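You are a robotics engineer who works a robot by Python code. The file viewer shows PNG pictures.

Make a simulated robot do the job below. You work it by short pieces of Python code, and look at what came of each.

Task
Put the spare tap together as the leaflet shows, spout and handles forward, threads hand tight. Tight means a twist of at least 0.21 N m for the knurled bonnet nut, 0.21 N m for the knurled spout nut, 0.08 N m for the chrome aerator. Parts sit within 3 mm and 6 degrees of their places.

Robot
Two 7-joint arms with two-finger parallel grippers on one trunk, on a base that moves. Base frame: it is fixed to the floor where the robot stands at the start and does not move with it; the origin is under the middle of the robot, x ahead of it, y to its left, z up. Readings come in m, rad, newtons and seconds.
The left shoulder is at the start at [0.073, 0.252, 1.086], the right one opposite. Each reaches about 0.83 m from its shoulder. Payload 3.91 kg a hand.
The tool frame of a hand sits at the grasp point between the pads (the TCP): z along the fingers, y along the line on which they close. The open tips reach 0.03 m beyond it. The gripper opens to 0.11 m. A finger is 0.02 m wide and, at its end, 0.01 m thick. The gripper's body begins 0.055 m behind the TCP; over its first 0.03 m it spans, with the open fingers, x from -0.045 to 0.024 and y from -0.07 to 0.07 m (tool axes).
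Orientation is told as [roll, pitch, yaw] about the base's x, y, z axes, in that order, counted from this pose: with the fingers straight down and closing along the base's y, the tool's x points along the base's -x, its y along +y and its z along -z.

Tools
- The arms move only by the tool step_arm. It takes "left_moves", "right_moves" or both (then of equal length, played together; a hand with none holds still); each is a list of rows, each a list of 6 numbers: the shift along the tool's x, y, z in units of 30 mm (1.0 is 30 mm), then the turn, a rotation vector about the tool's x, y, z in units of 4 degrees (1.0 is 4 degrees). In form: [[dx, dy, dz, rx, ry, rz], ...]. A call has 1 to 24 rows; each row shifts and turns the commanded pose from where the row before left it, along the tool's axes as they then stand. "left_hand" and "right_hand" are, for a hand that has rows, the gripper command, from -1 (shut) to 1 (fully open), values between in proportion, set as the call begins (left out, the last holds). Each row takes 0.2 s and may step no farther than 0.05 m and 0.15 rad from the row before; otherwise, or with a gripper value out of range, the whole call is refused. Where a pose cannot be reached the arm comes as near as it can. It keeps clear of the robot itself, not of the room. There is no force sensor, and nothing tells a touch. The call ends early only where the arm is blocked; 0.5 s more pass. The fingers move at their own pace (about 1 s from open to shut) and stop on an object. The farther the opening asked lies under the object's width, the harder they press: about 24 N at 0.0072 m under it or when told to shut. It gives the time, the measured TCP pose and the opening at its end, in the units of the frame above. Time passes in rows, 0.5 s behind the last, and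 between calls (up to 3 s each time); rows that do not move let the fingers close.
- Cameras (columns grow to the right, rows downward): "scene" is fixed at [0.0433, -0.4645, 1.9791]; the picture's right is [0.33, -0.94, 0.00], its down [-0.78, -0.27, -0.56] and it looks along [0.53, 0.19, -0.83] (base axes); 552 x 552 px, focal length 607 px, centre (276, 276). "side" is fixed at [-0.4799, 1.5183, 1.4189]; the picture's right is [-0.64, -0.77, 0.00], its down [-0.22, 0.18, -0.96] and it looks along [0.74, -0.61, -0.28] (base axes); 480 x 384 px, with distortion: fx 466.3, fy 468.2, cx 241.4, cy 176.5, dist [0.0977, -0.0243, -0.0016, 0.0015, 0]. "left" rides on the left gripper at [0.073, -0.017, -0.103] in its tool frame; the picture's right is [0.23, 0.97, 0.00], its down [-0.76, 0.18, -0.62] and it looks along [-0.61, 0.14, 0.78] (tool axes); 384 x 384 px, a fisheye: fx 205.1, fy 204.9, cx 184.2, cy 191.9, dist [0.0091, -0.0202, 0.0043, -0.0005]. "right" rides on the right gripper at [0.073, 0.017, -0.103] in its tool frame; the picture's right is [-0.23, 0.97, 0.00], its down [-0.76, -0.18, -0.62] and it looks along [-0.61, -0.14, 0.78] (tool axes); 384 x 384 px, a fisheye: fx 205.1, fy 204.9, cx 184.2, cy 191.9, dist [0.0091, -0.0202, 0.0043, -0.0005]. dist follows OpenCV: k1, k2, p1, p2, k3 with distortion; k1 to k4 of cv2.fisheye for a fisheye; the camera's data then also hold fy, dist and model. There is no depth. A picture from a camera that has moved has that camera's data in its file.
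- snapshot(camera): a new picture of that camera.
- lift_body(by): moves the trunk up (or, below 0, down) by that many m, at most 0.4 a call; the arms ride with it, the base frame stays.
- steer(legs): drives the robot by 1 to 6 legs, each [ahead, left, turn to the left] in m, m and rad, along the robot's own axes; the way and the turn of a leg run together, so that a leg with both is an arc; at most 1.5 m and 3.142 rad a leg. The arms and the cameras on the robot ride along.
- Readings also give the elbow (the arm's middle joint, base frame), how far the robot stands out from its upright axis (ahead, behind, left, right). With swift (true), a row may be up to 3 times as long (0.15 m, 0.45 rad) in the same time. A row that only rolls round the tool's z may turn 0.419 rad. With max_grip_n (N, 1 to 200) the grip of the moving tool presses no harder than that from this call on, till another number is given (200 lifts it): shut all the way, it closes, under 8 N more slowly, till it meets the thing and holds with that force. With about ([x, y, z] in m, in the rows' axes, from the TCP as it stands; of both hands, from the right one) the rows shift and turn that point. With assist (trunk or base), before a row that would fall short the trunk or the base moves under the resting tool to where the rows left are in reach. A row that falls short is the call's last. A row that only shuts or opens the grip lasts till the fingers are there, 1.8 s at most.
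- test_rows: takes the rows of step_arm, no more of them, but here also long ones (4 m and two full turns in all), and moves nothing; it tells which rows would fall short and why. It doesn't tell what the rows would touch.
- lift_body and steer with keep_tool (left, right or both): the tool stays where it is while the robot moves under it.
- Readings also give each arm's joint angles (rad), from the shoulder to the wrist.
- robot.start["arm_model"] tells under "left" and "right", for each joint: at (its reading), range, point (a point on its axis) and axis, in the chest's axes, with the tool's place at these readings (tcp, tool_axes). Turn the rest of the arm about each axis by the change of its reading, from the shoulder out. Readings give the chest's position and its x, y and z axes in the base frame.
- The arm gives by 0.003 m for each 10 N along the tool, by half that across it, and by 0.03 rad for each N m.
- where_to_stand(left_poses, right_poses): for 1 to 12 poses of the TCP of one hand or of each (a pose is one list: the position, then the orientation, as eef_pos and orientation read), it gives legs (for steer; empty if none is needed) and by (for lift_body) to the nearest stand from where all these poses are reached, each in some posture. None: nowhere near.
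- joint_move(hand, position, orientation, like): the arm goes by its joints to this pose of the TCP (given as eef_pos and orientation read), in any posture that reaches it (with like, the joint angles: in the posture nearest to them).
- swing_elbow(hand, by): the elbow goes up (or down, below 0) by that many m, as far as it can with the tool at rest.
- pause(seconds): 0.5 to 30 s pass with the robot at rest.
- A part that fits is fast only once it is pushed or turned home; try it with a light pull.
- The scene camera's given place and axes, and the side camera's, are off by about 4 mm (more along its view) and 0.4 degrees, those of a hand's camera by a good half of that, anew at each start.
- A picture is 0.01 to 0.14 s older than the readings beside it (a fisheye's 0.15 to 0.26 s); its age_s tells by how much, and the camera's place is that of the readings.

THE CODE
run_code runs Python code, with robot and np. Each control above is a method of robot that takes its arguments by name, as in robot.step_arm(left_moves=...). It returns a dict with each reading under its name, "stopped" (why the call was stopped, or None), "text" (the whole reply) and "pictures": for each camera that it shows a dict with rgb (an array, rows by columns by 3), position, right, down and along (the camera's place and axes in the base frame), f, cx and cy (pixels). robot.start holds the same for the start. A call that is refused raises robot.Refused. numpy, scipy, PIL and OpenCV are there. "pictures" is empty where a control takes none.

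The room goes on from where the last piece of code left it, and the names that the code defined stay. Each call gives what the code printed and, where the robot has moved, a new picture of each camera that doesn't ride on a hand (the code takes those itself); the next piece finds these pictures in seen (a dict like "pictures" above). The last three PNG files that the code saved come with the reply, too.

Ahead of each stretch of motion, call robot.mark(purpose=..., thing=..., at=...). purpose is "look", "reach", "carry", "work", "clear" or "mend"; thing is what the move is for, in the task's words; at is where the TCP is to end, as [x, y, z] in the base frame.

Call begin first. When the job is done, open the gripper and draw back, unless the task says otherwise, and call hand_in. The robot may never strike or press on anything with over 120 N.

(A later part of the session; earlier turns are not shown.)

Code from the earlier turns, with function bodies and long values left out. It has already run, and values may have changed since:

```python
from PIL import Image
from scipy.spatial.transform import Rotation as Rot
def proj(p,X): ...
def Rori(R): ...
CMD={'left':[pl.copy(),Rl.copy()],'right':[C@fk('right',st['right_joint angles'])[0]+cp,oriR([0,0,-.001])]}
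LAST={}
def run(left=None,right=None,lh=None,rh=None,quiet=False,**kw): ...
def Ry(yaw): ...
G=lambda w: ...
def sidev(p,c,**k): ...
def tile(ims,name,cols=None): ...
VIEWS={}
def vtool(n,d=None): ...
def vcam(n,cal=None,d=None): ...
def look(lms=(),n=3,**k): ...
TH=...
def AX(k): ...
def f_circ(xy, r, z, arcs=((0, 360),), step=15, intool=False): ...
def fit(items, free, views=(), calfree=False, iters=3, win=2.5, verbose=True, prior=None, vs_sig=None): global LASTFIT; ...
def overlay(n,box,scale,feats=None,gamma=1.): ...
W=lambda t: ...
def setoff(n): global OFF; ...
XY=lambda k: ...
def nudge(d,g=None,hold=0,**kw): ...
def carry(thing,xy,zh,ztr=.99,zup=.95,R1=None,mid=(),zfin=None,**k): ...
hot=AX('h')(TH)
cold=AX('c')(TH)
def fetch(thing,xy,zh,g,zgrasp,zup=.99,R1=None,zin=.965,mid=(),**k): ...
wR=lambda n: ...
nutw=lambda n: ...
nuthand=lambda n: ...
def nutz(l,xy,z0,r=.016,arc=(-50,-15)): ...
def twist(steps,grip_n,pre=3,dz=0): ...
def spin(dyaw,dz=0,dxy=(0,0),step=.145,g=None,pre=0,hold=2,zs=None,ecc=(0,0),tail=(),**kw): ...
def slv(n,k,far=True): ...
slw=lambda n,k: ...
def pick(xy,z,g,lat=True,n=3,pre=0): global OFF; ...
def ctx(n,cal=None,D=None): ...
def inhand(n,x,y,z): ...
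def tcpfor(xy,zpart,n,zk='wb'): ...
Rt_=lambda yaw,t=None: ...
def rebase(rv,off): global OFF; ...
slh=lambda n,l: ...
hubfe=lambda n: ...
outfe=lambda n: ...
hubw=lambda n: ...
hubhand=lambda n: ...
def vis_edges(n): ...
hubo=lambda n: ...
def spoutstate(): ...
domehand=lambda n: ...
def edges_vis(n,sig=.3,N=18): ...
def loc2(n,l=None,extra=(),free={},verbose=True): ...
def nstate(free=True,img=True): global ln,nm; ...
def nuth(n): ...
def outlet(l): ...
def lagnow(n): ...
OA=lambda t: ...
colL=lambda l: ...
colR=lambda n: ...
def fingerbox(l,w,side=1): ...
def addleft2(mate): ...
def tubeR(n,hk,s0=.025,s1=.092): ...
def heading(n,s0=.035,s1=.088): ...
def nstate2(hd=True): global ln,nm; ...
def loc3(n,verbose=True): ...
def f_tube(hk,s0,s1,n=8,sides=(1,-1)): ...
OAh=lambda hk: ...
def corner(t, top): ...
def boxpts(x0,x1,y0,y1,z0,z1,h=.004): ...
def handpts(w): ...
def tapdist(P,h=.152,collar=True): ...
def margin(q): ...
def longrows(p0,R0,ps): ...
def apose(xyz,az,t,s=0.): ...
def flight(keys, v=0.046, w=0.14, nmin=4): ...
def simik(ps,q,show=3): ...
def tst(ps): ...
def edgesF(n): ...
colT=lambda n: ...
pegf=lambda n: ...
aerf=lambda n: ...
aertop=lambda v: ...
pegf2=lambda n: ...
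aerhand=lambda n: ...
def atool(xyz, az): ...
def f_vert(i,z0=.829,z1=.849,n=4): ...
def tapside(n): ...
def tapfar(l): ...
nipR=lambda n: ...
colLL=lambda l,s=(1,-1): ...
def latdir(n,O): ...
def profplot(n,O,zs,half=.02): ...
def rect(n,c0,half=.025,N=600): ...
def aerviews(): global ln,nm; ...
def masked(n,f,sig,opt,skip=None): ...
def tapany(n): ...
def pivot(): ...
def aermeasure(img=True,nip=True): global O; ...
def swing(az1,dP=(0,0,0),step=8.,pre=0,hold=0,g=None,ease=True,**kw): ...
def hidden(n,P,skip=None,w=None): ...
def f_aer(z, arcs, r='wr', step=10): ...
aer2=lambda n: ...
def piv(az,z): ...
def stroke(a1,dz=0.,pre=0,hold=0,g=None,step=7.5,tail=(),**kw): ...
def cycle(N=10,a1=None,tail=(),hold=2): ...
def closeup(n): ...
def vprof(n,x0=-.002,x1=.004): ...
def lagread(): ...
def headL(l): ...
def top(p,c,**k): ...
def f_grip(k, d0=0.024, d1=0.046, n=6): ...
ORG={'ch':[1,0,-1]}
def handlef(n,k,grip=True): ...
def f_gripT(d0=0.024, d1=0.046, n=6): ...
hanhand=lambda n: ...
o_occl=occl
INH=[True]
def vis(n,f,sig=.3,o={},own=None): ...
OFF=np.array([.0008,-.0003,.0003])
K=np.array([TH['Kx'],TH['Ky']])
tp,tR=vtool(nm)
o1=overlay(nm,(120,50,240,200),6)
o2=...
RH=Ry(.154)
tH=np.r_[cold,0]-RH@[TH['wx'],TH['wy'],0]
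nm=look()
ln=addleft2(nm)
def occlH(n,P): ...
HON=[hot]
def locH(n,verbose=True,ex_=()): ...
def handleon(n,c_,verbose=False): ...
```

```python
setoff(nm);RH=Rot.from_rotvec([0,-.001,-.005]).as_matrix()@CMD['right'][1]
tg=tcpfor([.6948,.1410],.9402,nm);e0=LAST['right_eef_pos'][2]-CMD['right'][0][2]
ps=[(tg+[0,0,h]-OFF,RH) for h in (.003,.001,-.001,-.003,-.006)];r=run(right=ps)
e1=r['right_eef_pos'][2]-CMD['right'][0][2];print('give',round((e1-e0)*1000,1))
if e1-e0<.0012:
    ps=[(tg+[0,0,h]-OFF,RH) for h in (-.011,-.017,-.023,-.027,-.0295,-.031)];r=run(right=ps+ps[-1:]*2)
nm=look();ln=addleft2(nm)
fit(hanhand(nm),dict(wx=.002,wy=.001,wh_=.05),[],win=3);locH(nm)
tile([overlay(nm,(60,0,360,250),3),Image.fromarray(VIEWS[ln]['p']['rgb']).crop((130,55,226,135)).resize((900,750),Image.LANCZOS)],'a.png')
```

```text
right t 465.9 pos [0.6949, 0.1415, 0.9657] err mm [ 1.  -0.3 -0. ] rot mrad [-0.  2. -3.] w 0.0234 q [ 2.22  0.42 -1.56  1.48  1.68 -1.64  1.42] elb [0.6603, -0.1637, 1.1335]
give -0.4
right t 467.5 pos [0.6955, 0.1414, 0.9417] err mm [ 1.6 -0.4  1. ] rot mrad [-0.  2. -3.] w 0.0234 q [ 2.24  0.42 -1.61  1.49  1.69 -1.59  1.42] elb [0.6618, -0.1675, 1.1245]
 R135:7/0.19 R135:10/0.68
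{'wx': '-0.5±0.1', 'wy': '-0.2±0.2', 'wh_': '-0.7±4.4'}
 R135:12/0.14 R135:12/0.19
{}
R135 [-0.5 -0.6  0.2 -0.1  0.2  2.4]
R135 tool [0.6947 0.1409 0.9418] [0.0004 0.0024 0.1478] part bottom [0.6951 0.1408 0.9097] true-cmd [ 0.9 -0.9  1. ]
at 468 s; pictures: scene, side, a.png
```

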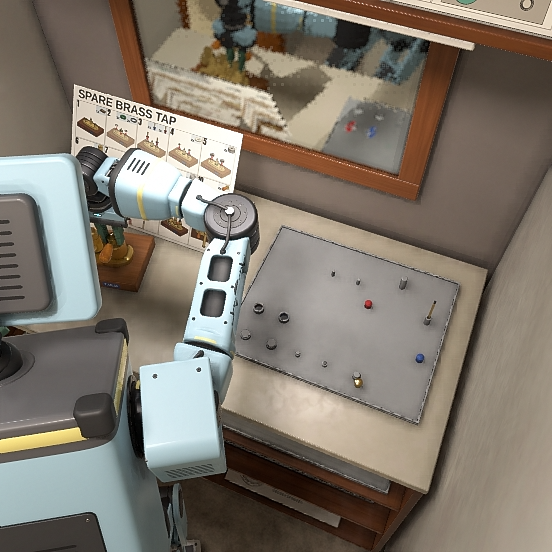

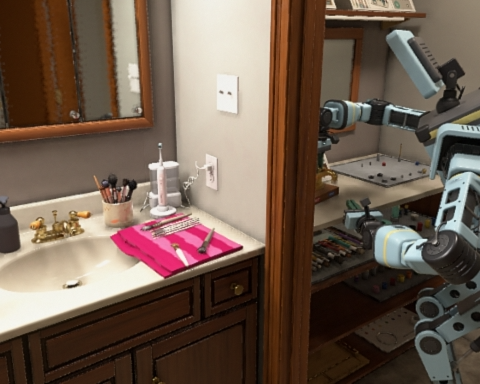

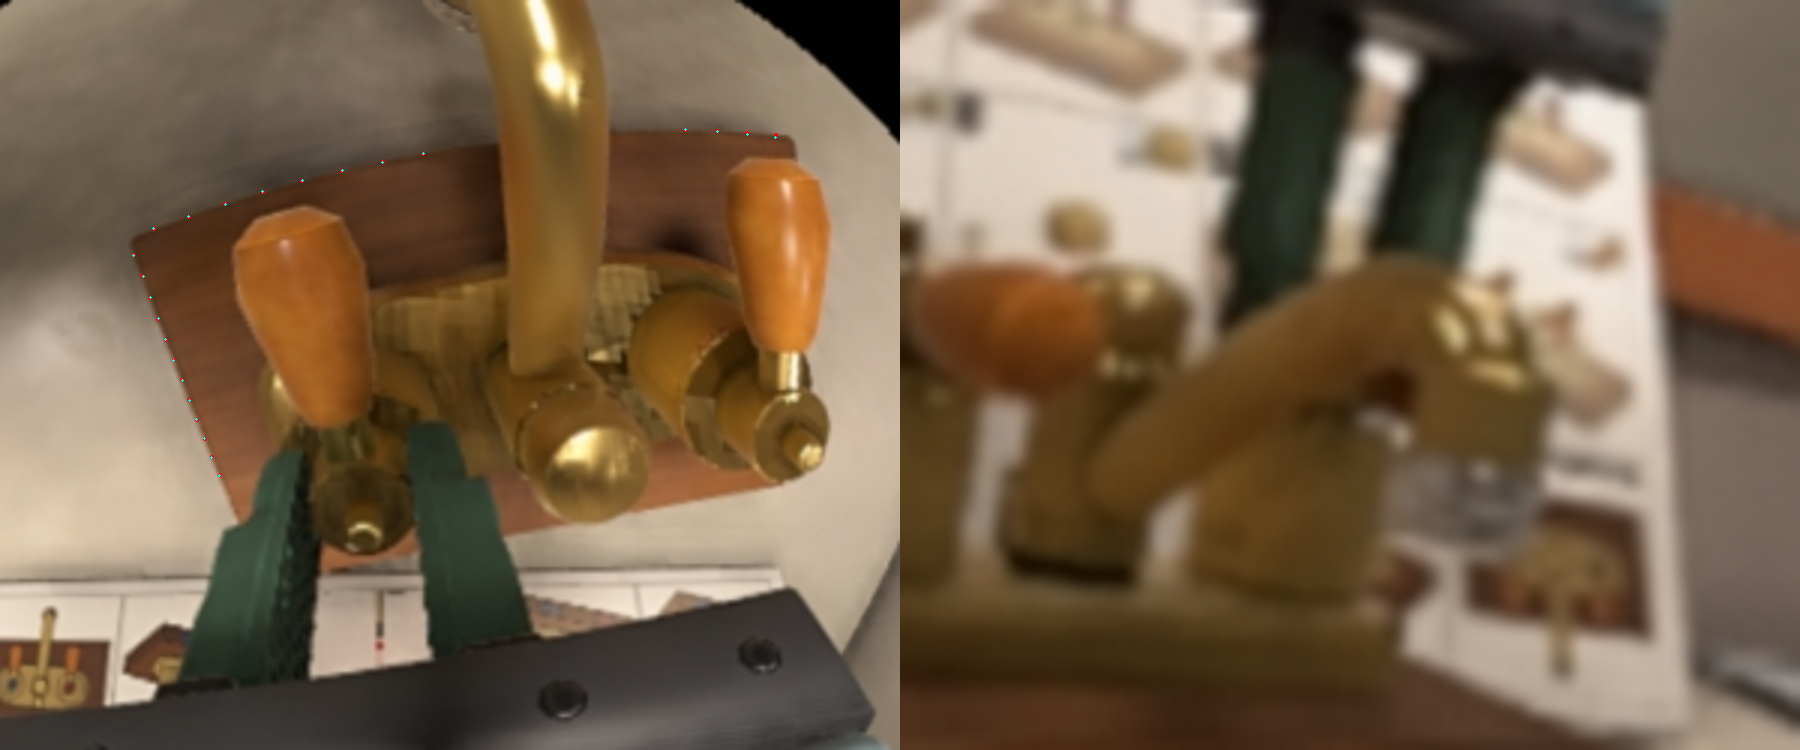

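```python
TH.update(Ex=.7685,Ey=-.4292,er=.0078,ez=.842,Fx=.678,Fy=-.560)
for n in ['R76','R77','R81','R82','R101','R102','R103','R124','R125','R132','R133']:
    c_=vcam(n);print(n,np.round(c_['position'],3),np.round(proj(c_,np.array([[.7685,-.429,.836],[.678,-.56,.836],[.7686,-.5567,.89],[.58,-.454,.837]])),0).tolist())
ims=[sidev(vcam(n),[.7685,-.4292,.838],half=.02,N=400,gamma=.7) for n in ['R76','R77','R124','R125','R132']]+[sidev(vcam(n),[.678,-.56,.838],half=.02,N=400,gamma=.7) for n in ['R76','R81','R82','R101','R102']]
tile(ims,'a.png',5)
```

```text
R76 [ 0.772 -0.466  1.013] [[227.0, 41.0], [52.0, 12.0], [54.0, 106.0], [135.0, -95.0]]
R77 [ 0.773 -0.465  0.971] [[239.0, 35.0], [22.0, 8.0], [14.0, 129.0], [124.0, -114.0]]
R81 [ 0.564 -0.536  0.99 ] [[303.0, 225.0], [187.0, 187.0], [209.0, 283.0], [295.0, 64.0]]
R82 [ 0.564 -0.534  0.961] [[311.0, 242.0], [186.0, 209.0], [210.0, 307.0], [312.0, 67.0]]
R101 [ 0.583 -0.513  0.903] [[68.0, 166.0], [-72.0, 88.0], [-58.0, 227.0], [248.0, 22.0]]
R102 [ 0.588 -0.5    0.879] [[59.0, 189.0], [-108.0, 130.0], [-67.0, 260.0], [279.0, 35.0]]
R103 [ 0.587 -0.499  0.877] [[58.0, 190.0], [-109.0, 134.0], [-68.0, 261.0], [280.0, 39.0]]
R124 [ 0.749 -0.31   0.993] [[63.0, 131.0], [-33.0, 115.0], [-26.0, 199.0], [-10.0, -4.0]]
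R125 [ 0.755 -0.309  0.959] [[39.0, 142.0], [-54.0, 124.0], [-45.0, 217.0], [-33.0, -5.0]]
R132 [ 0.749 -0.369  0.994] [[119.0, 103.0], [-13.0, 86.0], [-8.0, 183.0], [35.0, -45.0]]
R133 [ 0.75  -0.369  0.96 ] [[103.0, 115.0], [-36.0, 96.0], [-29.0, 207.0], [13.0, -51.0]]
at 468 s; pictures: a.png
```

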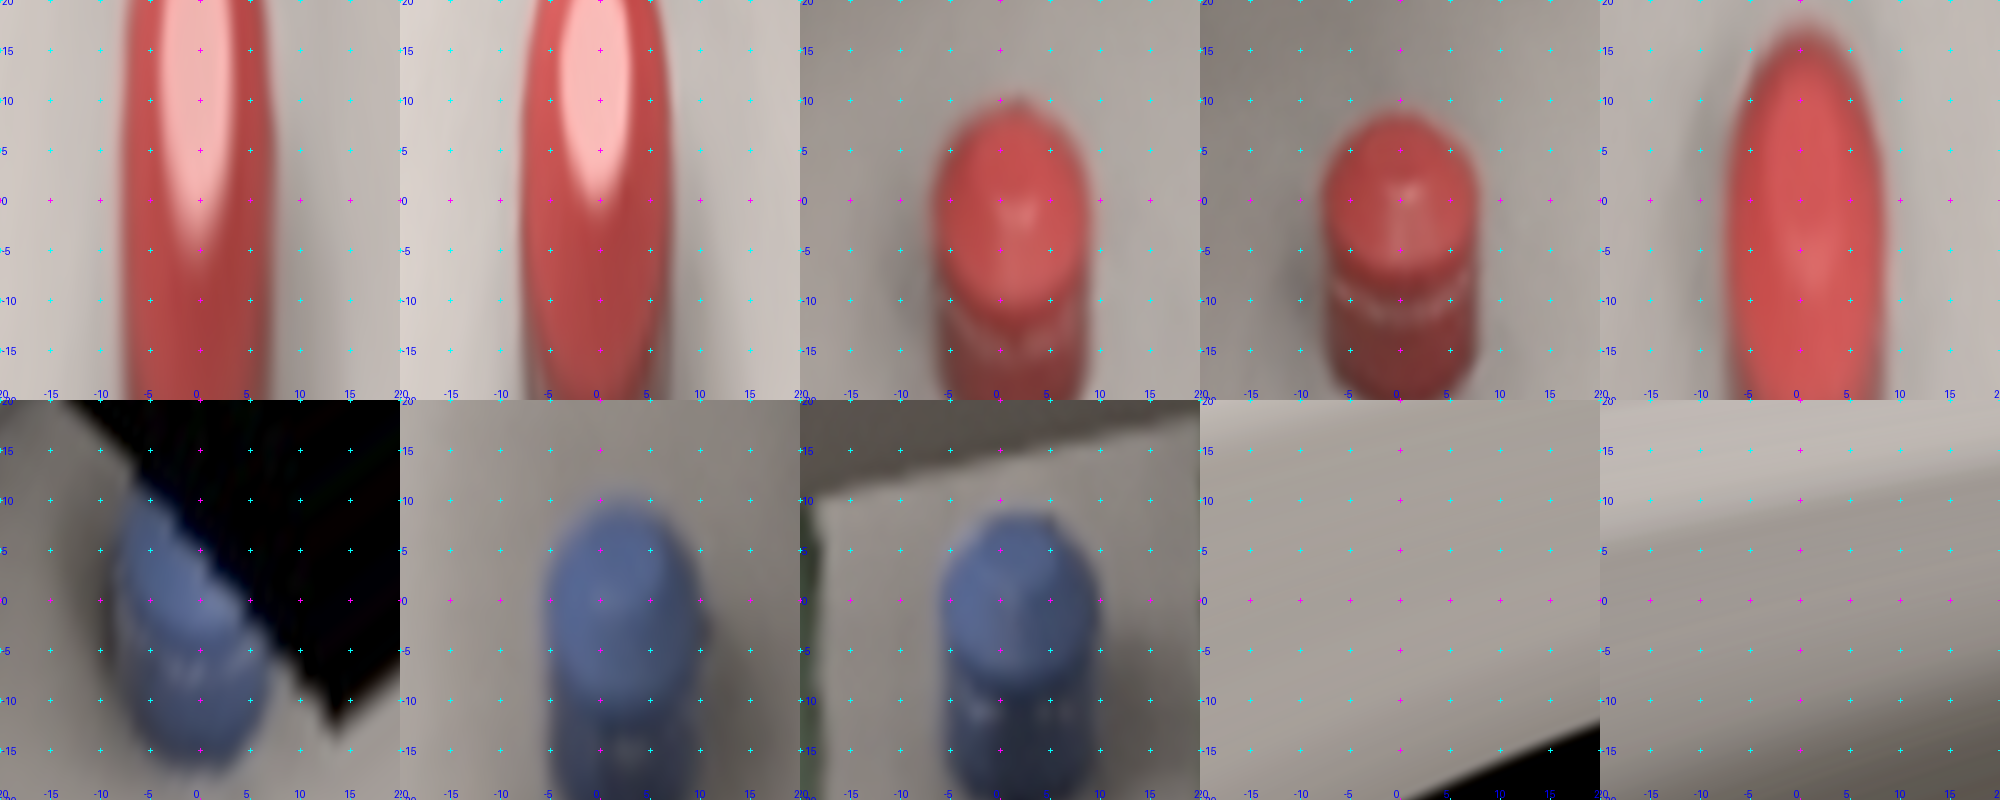

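```python
ims=[sidev(vcam(n),[.7685,-.4292,.838],half=.02,N=450,gamma=.7) for n in ['R101','R102','R103','R133']]
ims+=[Image.fromarray(VIEWS['R97']['p']['rgb']).crop((335,40,384,105)).resize((340,450),Image.BICUBIC).rotate(0).resize((450,450)),Image.fromarray(VIEWS['R97']['p']['rgb']).crop((290,5,384,99)).rotate(100,Image.BICUBIC).resize((450,450),Image.BICUBIC),
      Image.fromarray(VIEWS['R94']['p']['rgb']).crop((270,60,364,154)).rotate(105,Image.BICUBIC).resize((450,450),Image.BICUBIC),Image.fromarray(VIEWS['R94']['p']['rgb']).crop((255,120,349,214)).rotate(110,Image.BICUBIC).resize((450,450),Image.BICUBIC)]
tile(ims,'a.png',4)
```

```text
at 468 s; pictures: a.png
```

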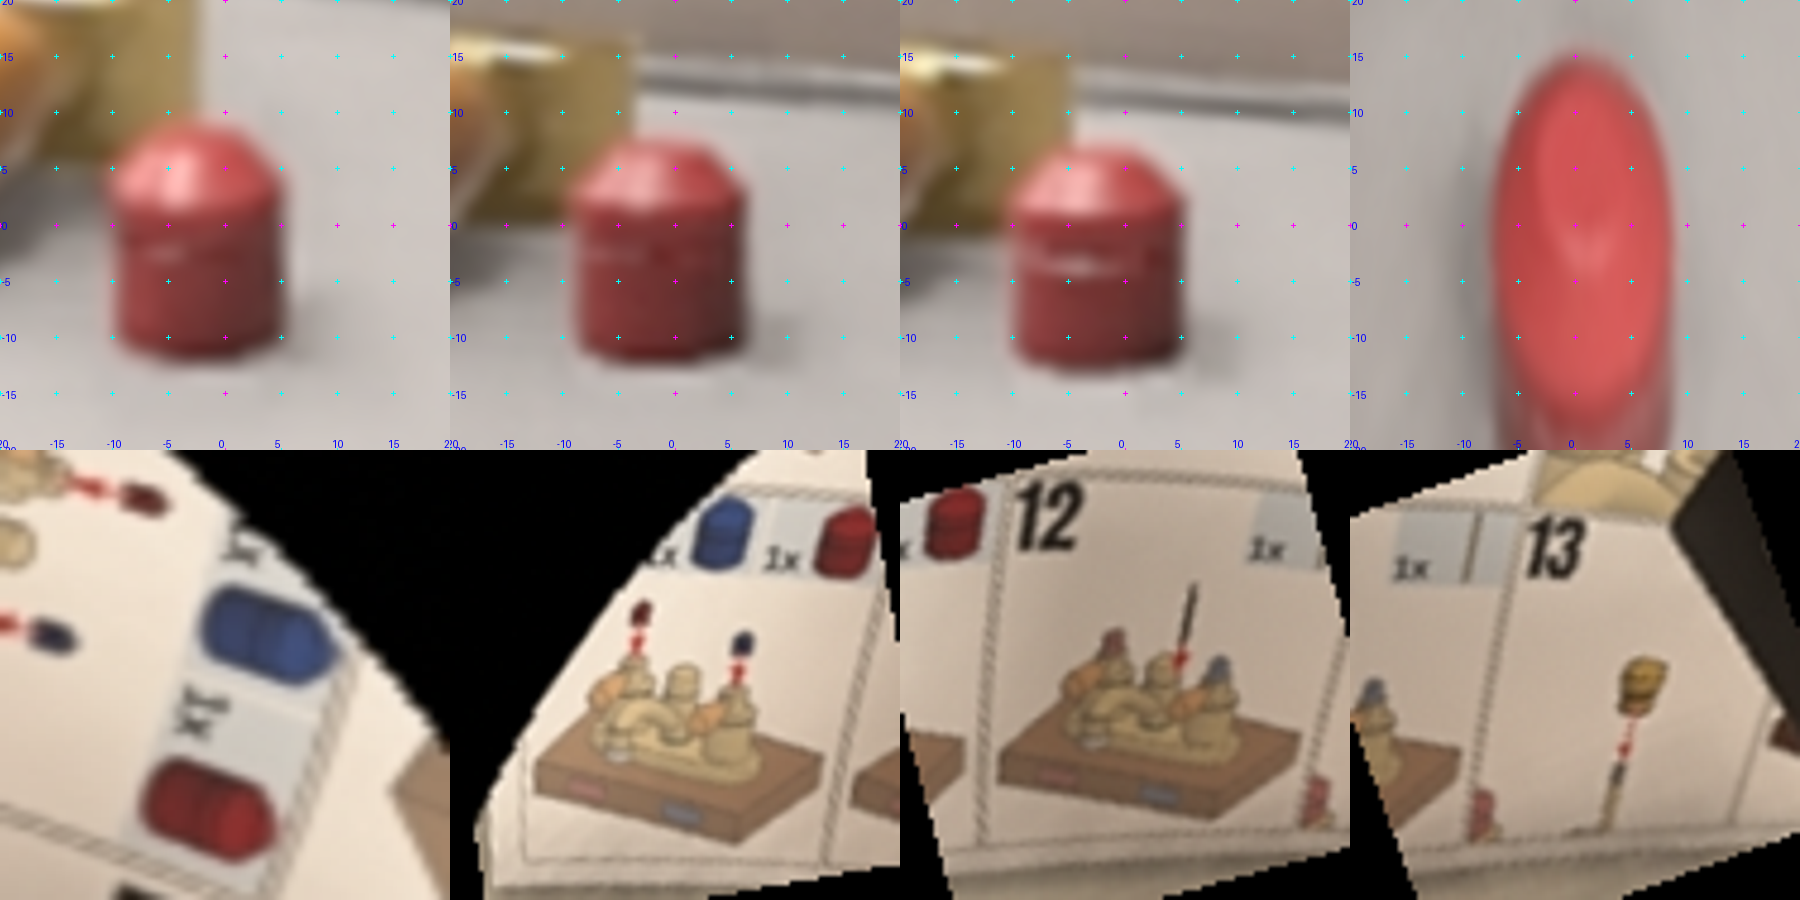

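```python
OFF=np.array([.0008,-.0006,.0003]);OFFM=np.array([-.0005,-.0012,.0005]);INH[0]=False;HON=[hot,cold]
TH.update(Ex=.7687,Ey=-.4287,er=.0077,ez=.8413)
r=fetch('red cap',[.7687,-.4287],.891,G(.032),.861,zup=1.0,R1=Ry(.05),zin=.96,mid=[[.74,-.16,1.0]],hold=3,rspan=(.15,.85))
nm=look();ln=addleft2(nm)
CR={'ch':[1,-.5,-.5]};CB={'ch':[-1,0,1]}
capfe=lambda n,k,o:[(n,f_circ(XY(k),'er','ez',[(90,270)]),.25,o),(n,f_circ(XY(k),'er',.8283,[(-80,80)]),.25,o)]
for w in (5,2.5): fit(capfe(nm,'E',CR),dict(Ex=.003,Ey=.003,er=.0005),[],win=w,verbose=w<3)
tile([overlay(nm,(110,80,260,205),6),Image.fromarray(VIEWS[ln]['p']['rgb']).crop((110,55,206,135)).resize((900,750),Image.LANCZOS)],'a.png')
```

```text
right t 472.8 pos [0.7695, -0.4278, 0.8918] err mm [ 0.3 -0.3  1.3] rot mrad [ 3.  0. -1.] w 0.0323 q [ 2.15  1.73 -1.58  1.64  1.57 -1.59  0.35] elb [0.4758, -0.5218, 1.0753]
 R136:13/0.25 R136:10/0.15
{'Ex': '767.7±0.1', 'Ey': '-426.7±0.1', 'er': '7.5±0.1'}
at 473 s; pictures: scene, side, a.png
```

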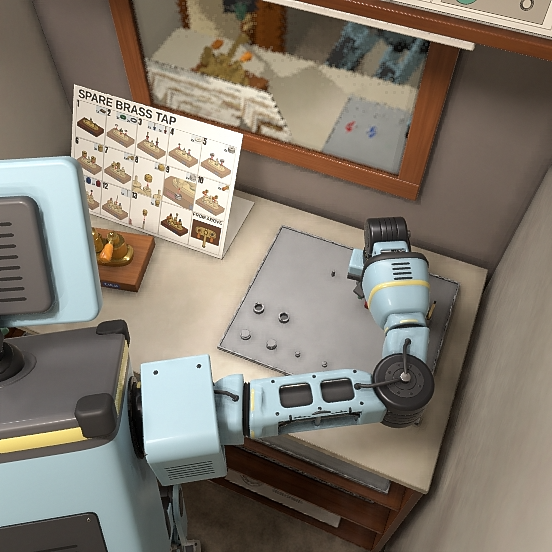

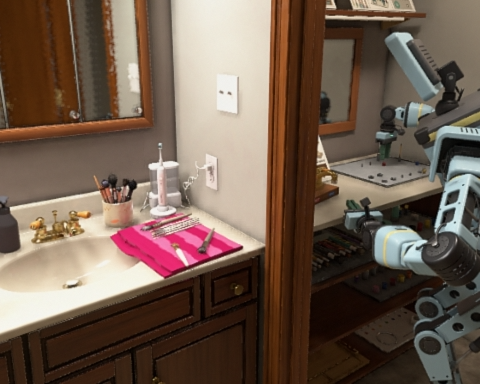

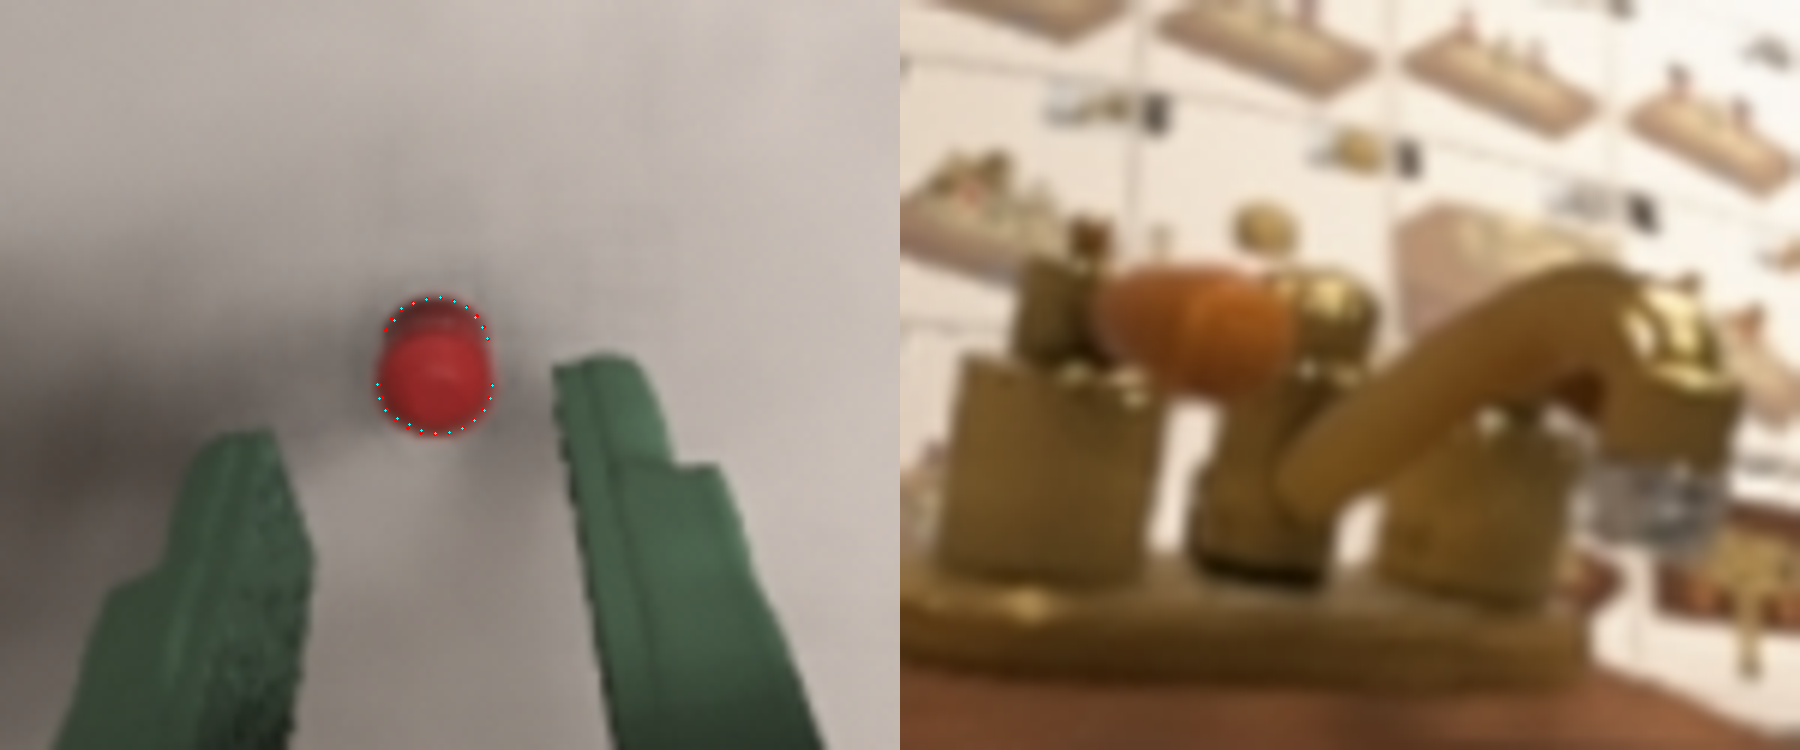

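```python
nE=nm
r=pick([TH['Ex'],TH['Ey']],.8605,G(.024),n=3)
nm=look()
for w in (4,2.5): fit(capfe(nm,'E',CR),dict(Ex=.003,Ey=.003),[],win=w,verbose=w<3)
tp,tR=vtool(nm);print(tp,'cap in tool',tR.T@(np.r_[TH['Ex'],TH['Ey'],.8275]-tp))
overlay(nm,(110,80,260,205),6).save('a.png')
```

```text
right t 474.1 pos [0.7676, -0.4282, 0.8608] err mm [ 0.1 -1.8  1. ] rot mrad [ 1.  0. -1.] w 0.0243 q [ 2.09  1.72 -1.66  1.64  1.57 -1.47  0.36] elb [0.4771, -0.5215, 1.0842]
 R137:13/0.21 R137:11/0.17
{'Ex': '767.7±0.1', 'Ey': '-427.1±0.1'}
[ 0.7675 -0.4279  0.8601] cap in tool [-0.0003  0.0007  0.0326]
at 474 s; pictures: scene, side, a.png
```

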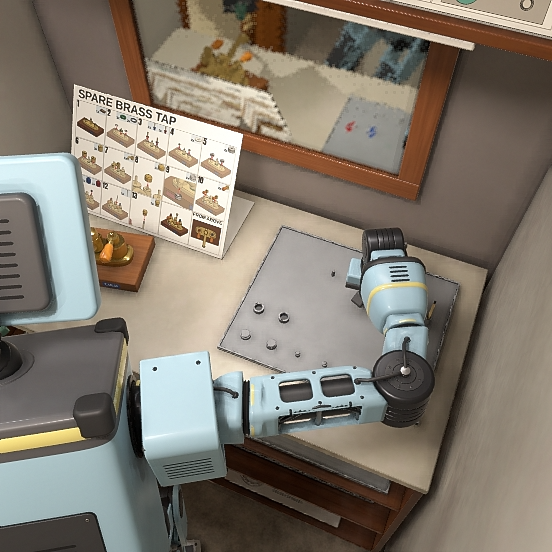

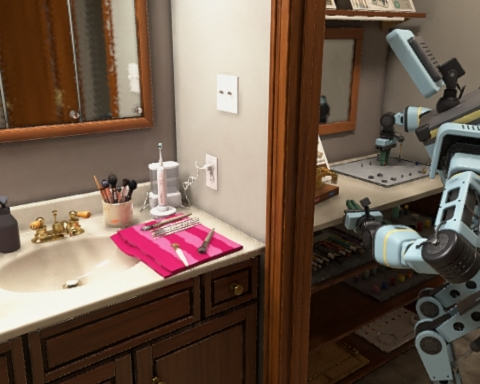

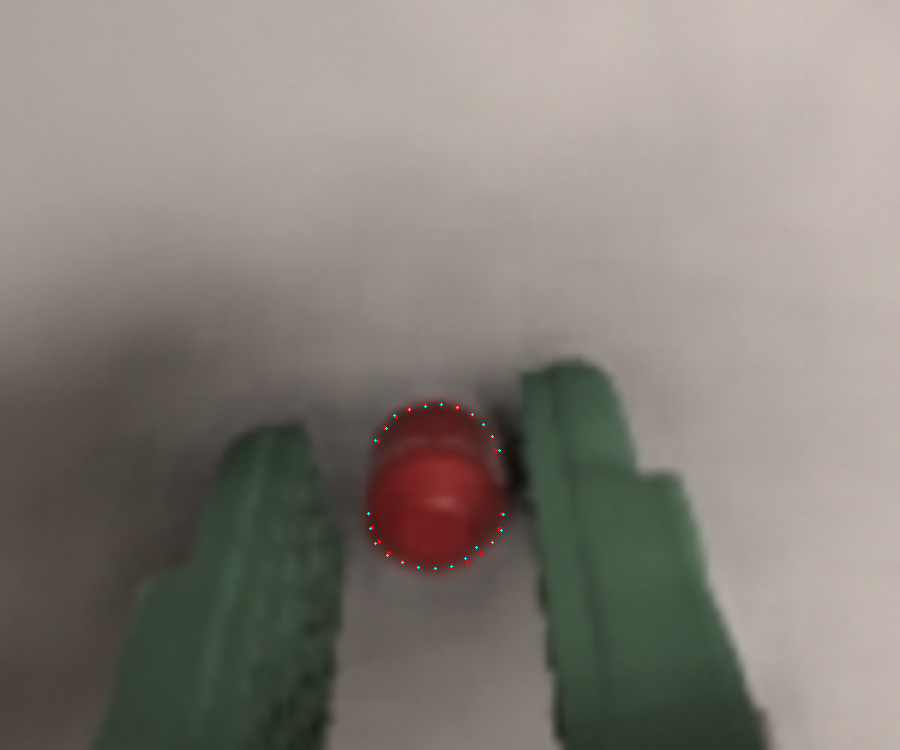

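```python
r=nudge([0,0,0],g=-1,hold=1,max_grip_n=24)
nm=look();nGE=nm
tp,tR=vtool(nm);TH.update(wx=-.0003,wy=0,wr=.0075,wb=tp[2]-.8275);TH['wt']=TH['wb']-.0138;TH['wb2']=TH['wb']-.0008
caphand=lambda n,o:[(n,f_circ(W,'wr','wt',[(120,240)],intool=True),.25,o),(n,f_circ(W,'wr','wb2',[(-60,60)],intool=True),.25,o)]
fit(caphand(nm,CR),dict(wx=.002,wy=.001),[],win=3)
overlay(nm,(140,120,230,195),10).save('a.png')
```

```text
right t 474.9 pos [0.7677, -0.4282, 0.8609] err mm [ 0.2 -1.8  1.1] rot mrad [ 1.  0. -1.] w 0.0154 q [ 2.09  1.72 -1.66  1.64  1.57 -1.47  0.36] elb [0.4771, -0.5215, 1.0842]
 R138:8/0.37 R138:7/0.09
{'wx': '-0.2±0.1', 'wy': '0.3±0.1'}
at 475 s; pictures: scene, side, a.png
```

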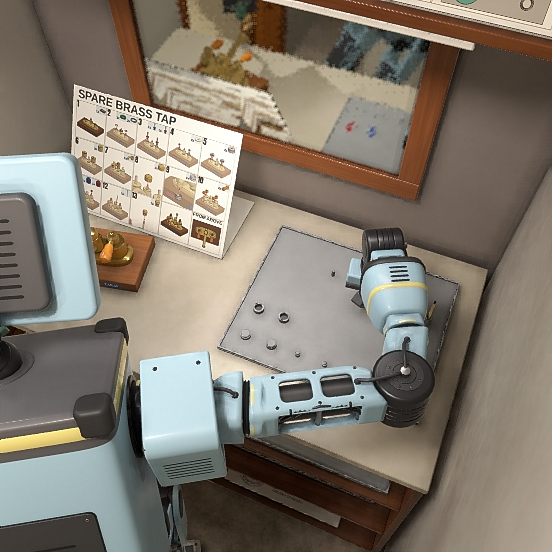

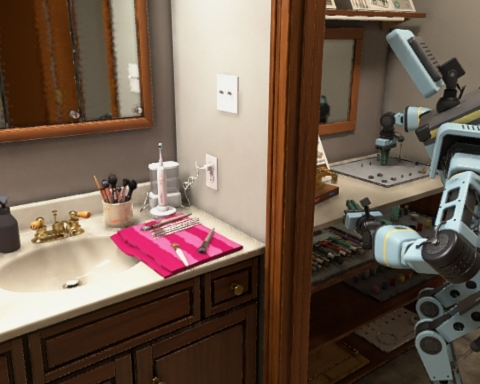

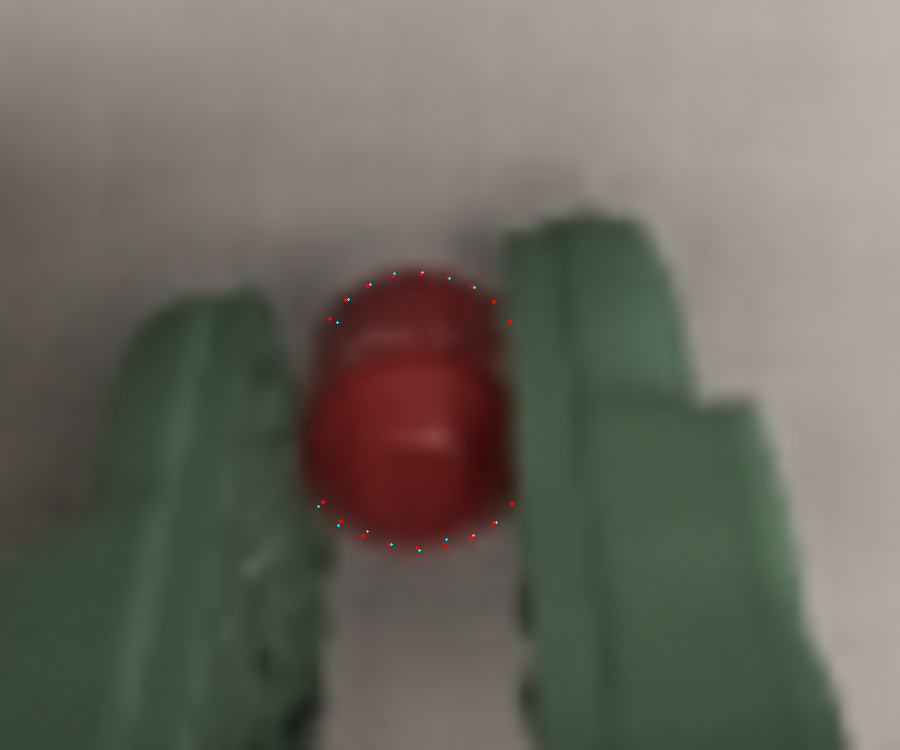

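```python
TH['wy']=0.;RH=Ry(.05)
tH=np.r_[hot,0]-RH@[TH['wx'],TH['wy'],0]
OFFT=np.array([.001,-.0005,0.])
r=carry('red cap',tH[:2],.9402+TH['wb']+.0045,ztr=1.005,zup=.95,R1=RH,mid=[[.74,-.16,1.005]],zfin=.963,hold=3)
nm=look();ln=addleft2(nm)
fit(caphand(nm,CR),dict(wx=.002),[],win=3)
locH(nm)
o1=overlay(nm,(30,0,330,250),3);o2=overlay(nm,(140,110,230,185),10,feats=[f_circ(AX('h'),.012,.9296),f_circ(AX('h'),'sr2',.9402,step=45),f_circ(AX('h'),'ur',.9108)],gamma=.7)
tile([o1,o2,Image.fromarray(VIEWS[ln]['p']['rgb']).crop((105,55,165,105)).resize((900,750),Image.BICUBIC)],'a.png',2)
```

```text
right t 479.6 pos [0.6775, 0.241, 0.9773] err mm [-0.8 -1.8 -0.1] rot mrad [ 1.  0. -1.] w 0.0154 q [ 2.21  0.09 -1.5   1.08  1.63 -1.7   1.45] elb [0.6252, -0.0652, 1.1279]
 R139:7/0.28 R139:8/0.10
{'wx': '0.3±0.1'}
 R139:11/0.10 R139:18/0.14 R139:4/0.38 R139:2/0.04
{}
R139 [-0.8  0.2  0.4 -0.  -0.2  1.7]
R139 tool [0.6772 0.2415 0.9776] [0.0008 0.0007 0.0518] part bottom [0.6769 0.2415 0.9449] true-cmd [-1.1 -1.3  0.2]
at 480 s; pictures: scene, side, a.png
```

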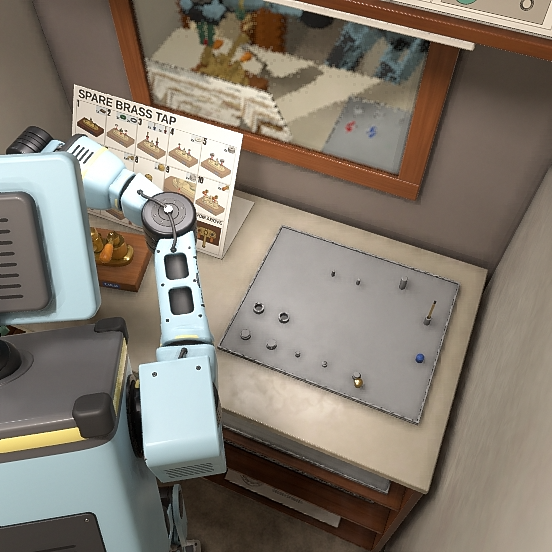

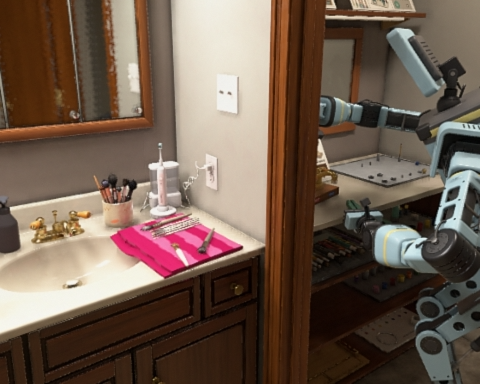

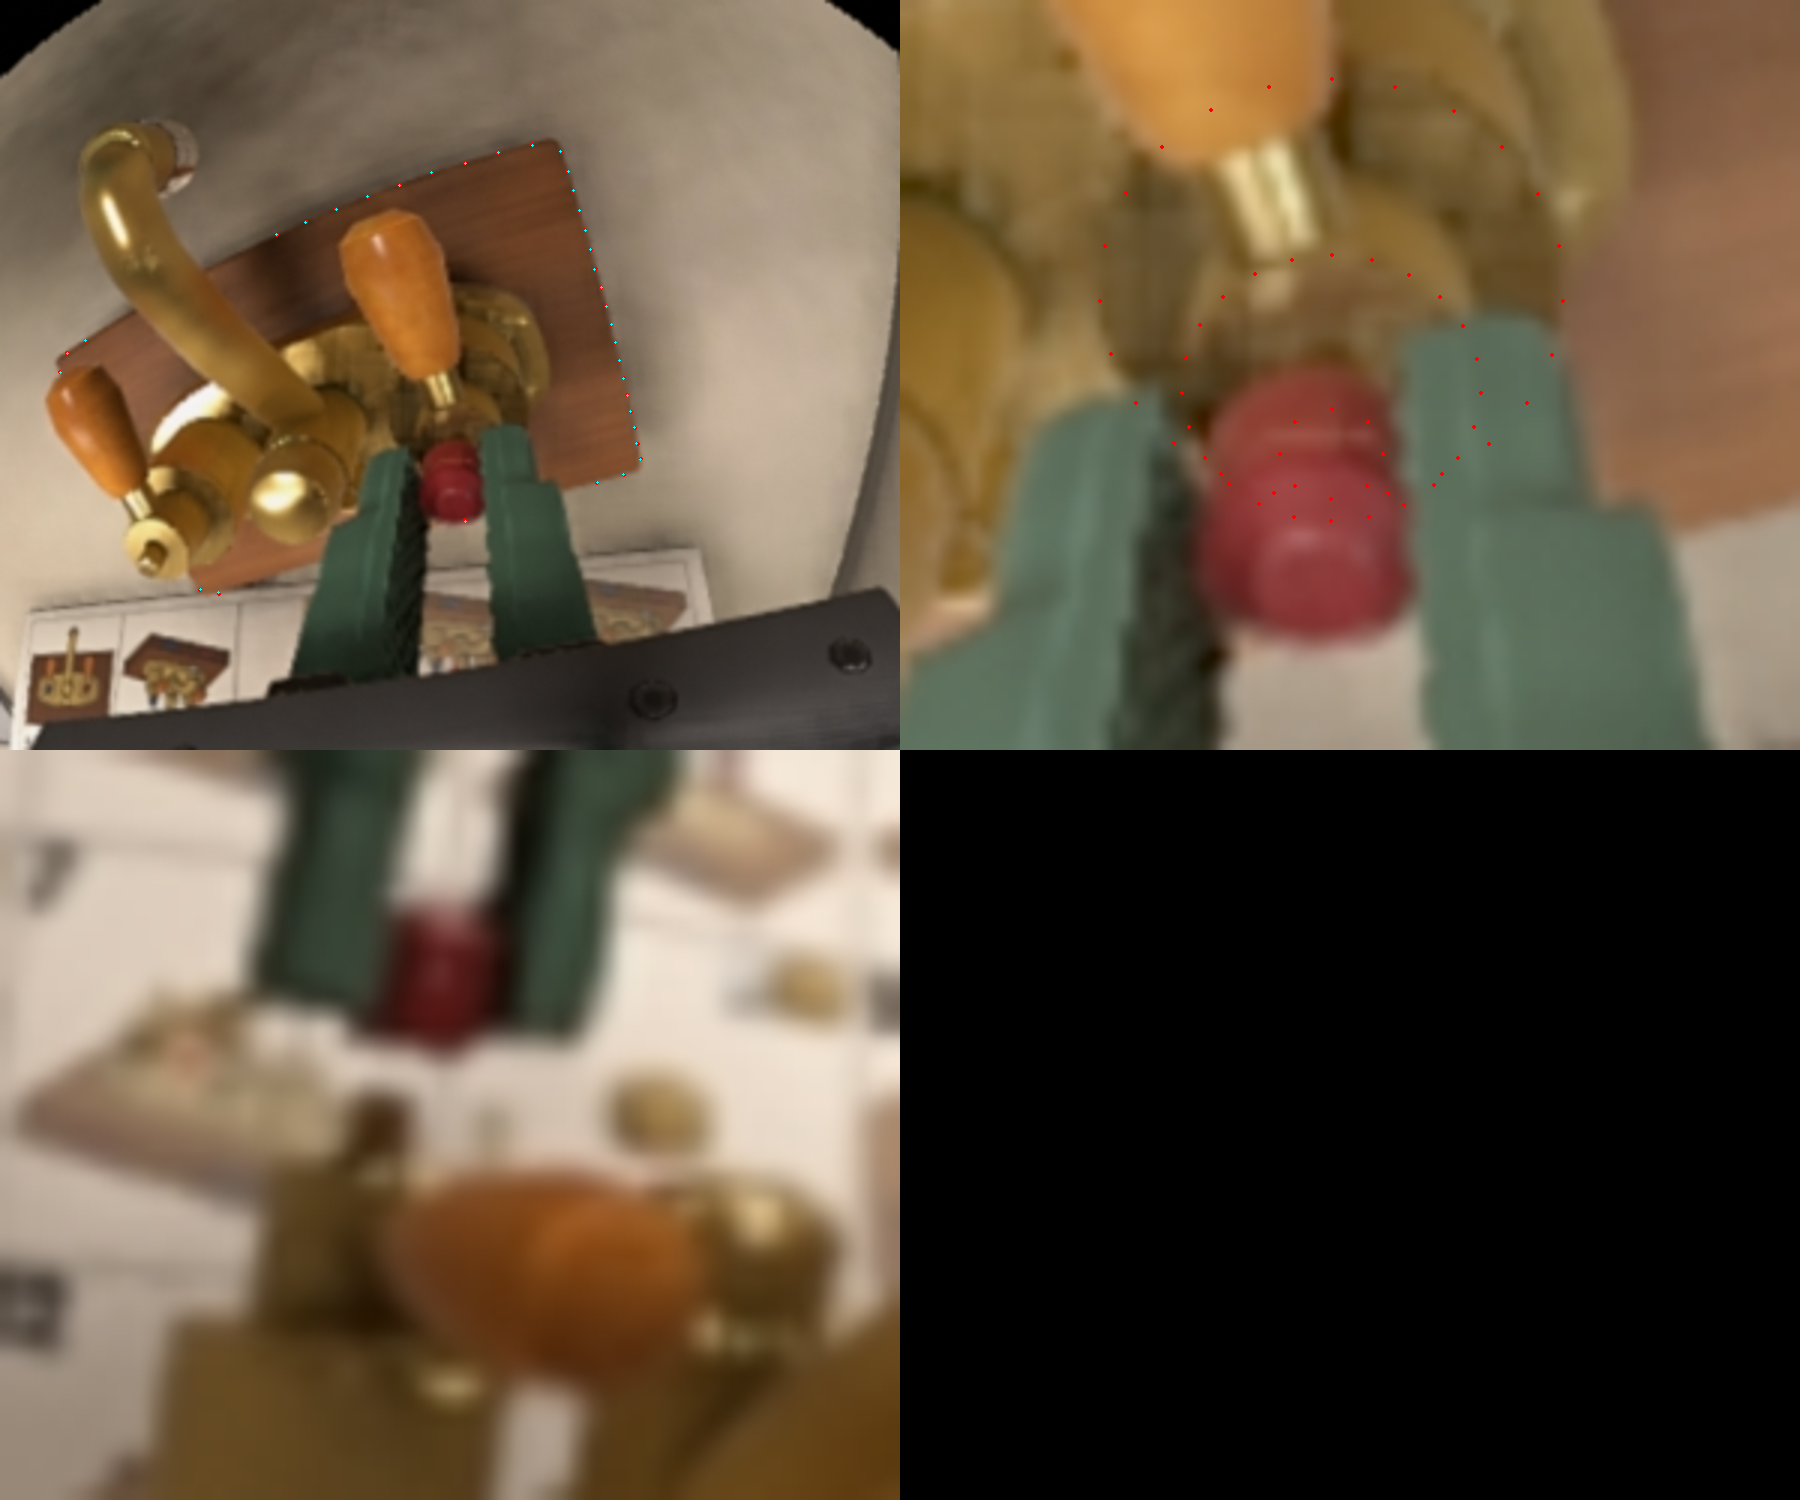

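```python
def seatL(l):
    VIEWS[l]['d']=VIEWS['L104']['d'].copy();VIEWS[l]['tp'],VIEWS[l]['tR']=VIEWS['L104']['tp'],VIEWS['L104']['tR'];VIEWS[l]['loose']=[.001]*3+[.003]*3
    its=tapfar(l);its=its[:1]+its[2:];fit(its,{},[l],verbose=False)
seatL(ln);print(vcam(ln)['position'])
hb=inhand(nm,TH['wx'],TH['wy'],TH['wb'])
cv=vcam(ln)
ims=[sidev(cv,[*hot,.945],half=.025,N=800,gamma=.8)]
d_=np.r_[hot,0]-cv['position'];d_[2]=0;d_/=np.linalg.norm(d_);eu=np.array([d_[1],-d_[0],0]);print('expected offset to the right',(hb-np.r_[hot,0])@eu,eu)
ims.append(sidev(vcam(nm),[*hot,.94],half=.025,N=800,gamma=.7))
tile(ims,'a.png')
```

```text
[0.3208 0.3546 0.9366]
expected offset to the right 0.0015182563056778994 [-0.2989 -0.9543  0.    ]
at 480 s; pictures: a.png
```

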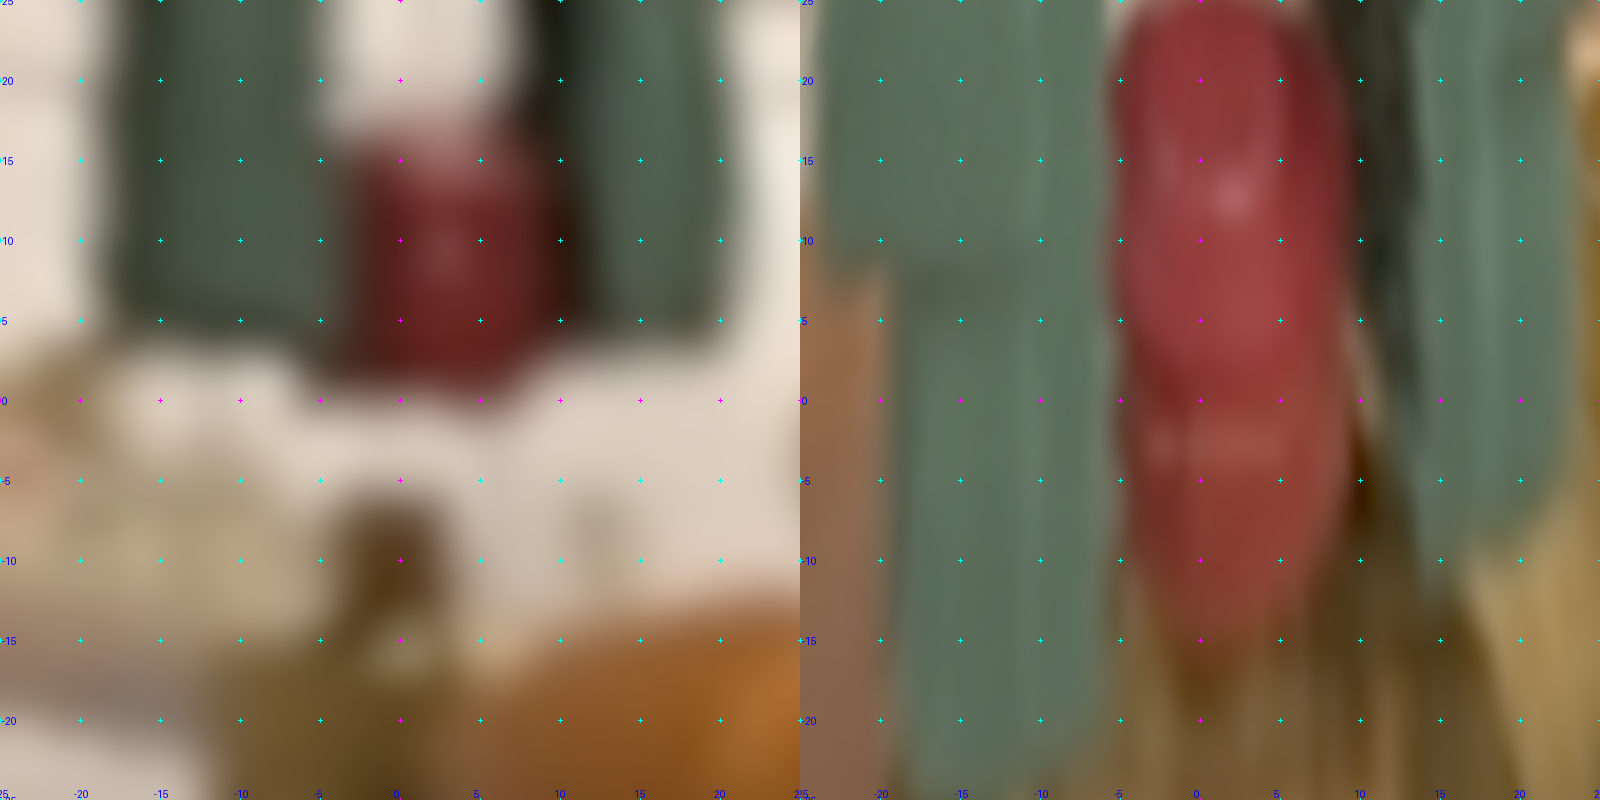

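```python
TH['wx']=.0001;setoff(nm)
tg=tcpfor(hot,.9402,nm)
ps=[(tg+[0,0,h]-OFF,RH) for h in (.0025,.0012)];r=run(right=ps+ps[-1:]*2)
nm=look();ln=addleft2(nm);locH(nm);seatL(ln)
tile([sidev(vcam(ln),[*hot,.945],half=.025,N=700,gamma=.8),sidev(vcam(nm),[*hot,.94],half=.025,N=700,gamma=.7)],'a.png')
```

```text
right t 480.5 pos [0.6815, 0.2419, 0.9746] err mm [ 0.9 -1.6  0.7] rot mrad [ 3.  0. -1.] w 0.0154 q [ 2.21  0.08 -1.5   1.07  1.62 -1.69  1.44] elb [0.624, -0.0603, 1.1272]
 R140:10/0.10 R140:18/0.14 R140:4/0.37 R140:2/0.16
{}
R140 [-1.7  0.1  0.9  0.1 -0.   1.5]
R140 tool [0.68   0.2423 0.9752] [0.002  0.0013 0.0526] part bottom [0.6798 0.2424 0.9425] true-cmd [-0.6 -1.2  1.3]
at 481 s; pictures: scene, side, a.png
```

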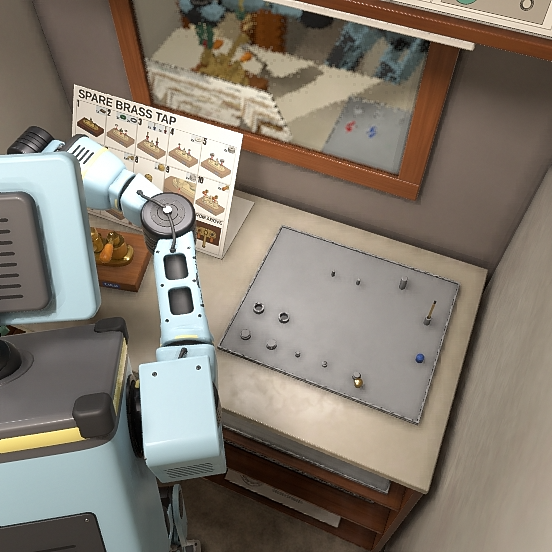

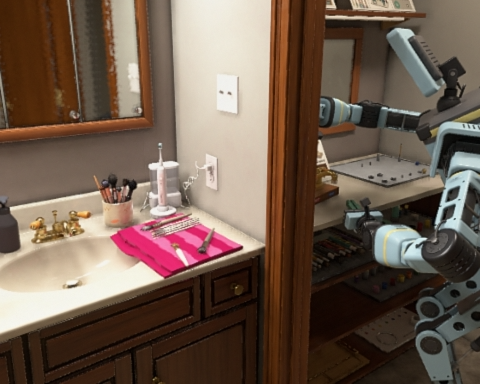

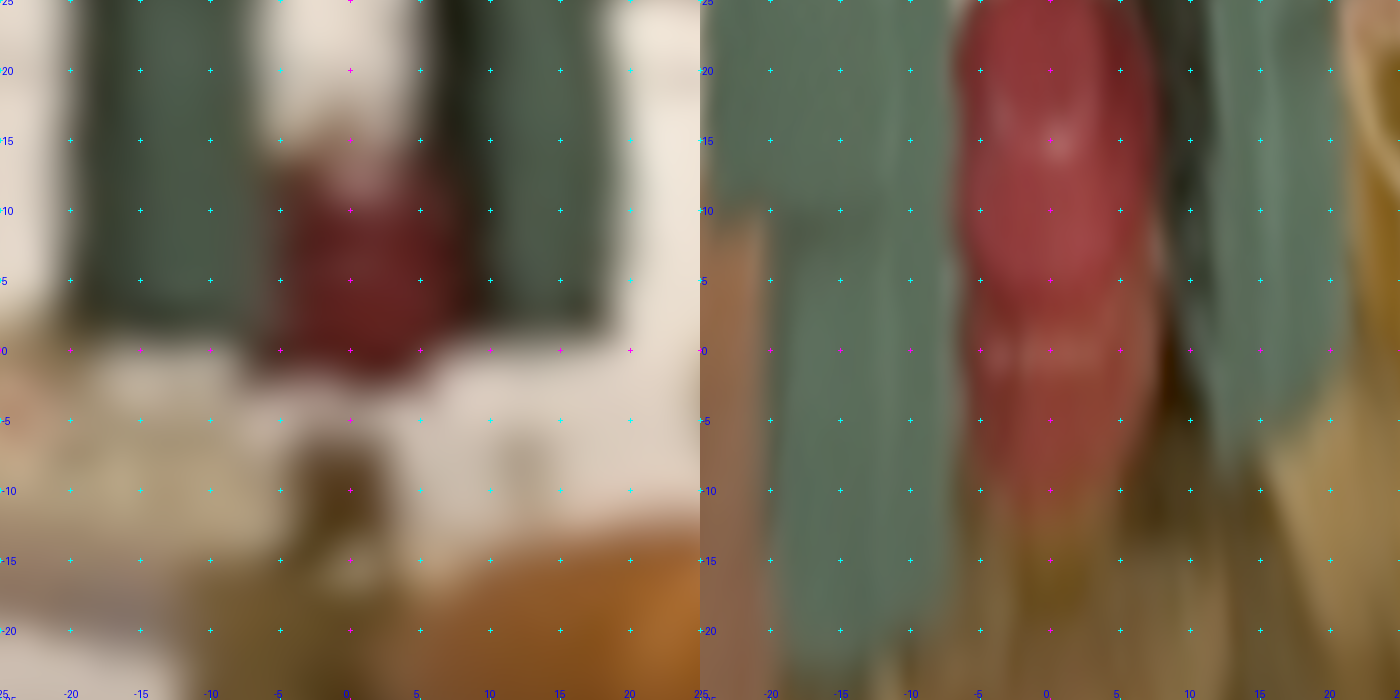

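```python
zc=CMD['right'][0].copy()+[-.0003,0,0];e0=LAST['right_eef_pos'][2]-CMD['right'][0][2]
ps=[(zc-[0,0,h],RH) for h in (.0015,.003,.005,.007)];r=run(right=ps+ps[-1:]*2)
nm=look();ln=addleft2(nm);fit(caphand(nm,CR),dict(wx=.002),[],win=3);locH(nm);seatL(ln)
tile([sidev(vcam(ln),[*hot,.94],half=.025,N=700,gamma=.8),overlay(nm,(150,120,220,190),10,feats=[],gamma=.7)],'a.png')
```

```text
right t 481.8 pos [0.6788, 0.2431, 0.9682] err mm [-1.5 -0.4  1.3] rot mrad [ 1.  2. -1.] w 0.0154 q [ 2.2   0.09 -1.5   1.07  1.62 -1.68  1.44] elb [0.6277, -0.0587, 1.1208]
 R141:6/1.06 R141:8/0.18
{'wx': '0.1±0.1'}
 R141:11/0.22 R141:18/0.15 R141:3/0.19 R141:2/0.10
{}
R141 [ 0.1 -0.4  0.6  0.4 -0.3  0.5]
R141 tool [0.6792 0.2426 0.9678] [0.0005 0.0031 0.0515] part bottom [0.6791 0.2426 0.9351] true-cmd [-1.1 -1.   0.9]
at 482 s; pictures: scene, side, a.png
```

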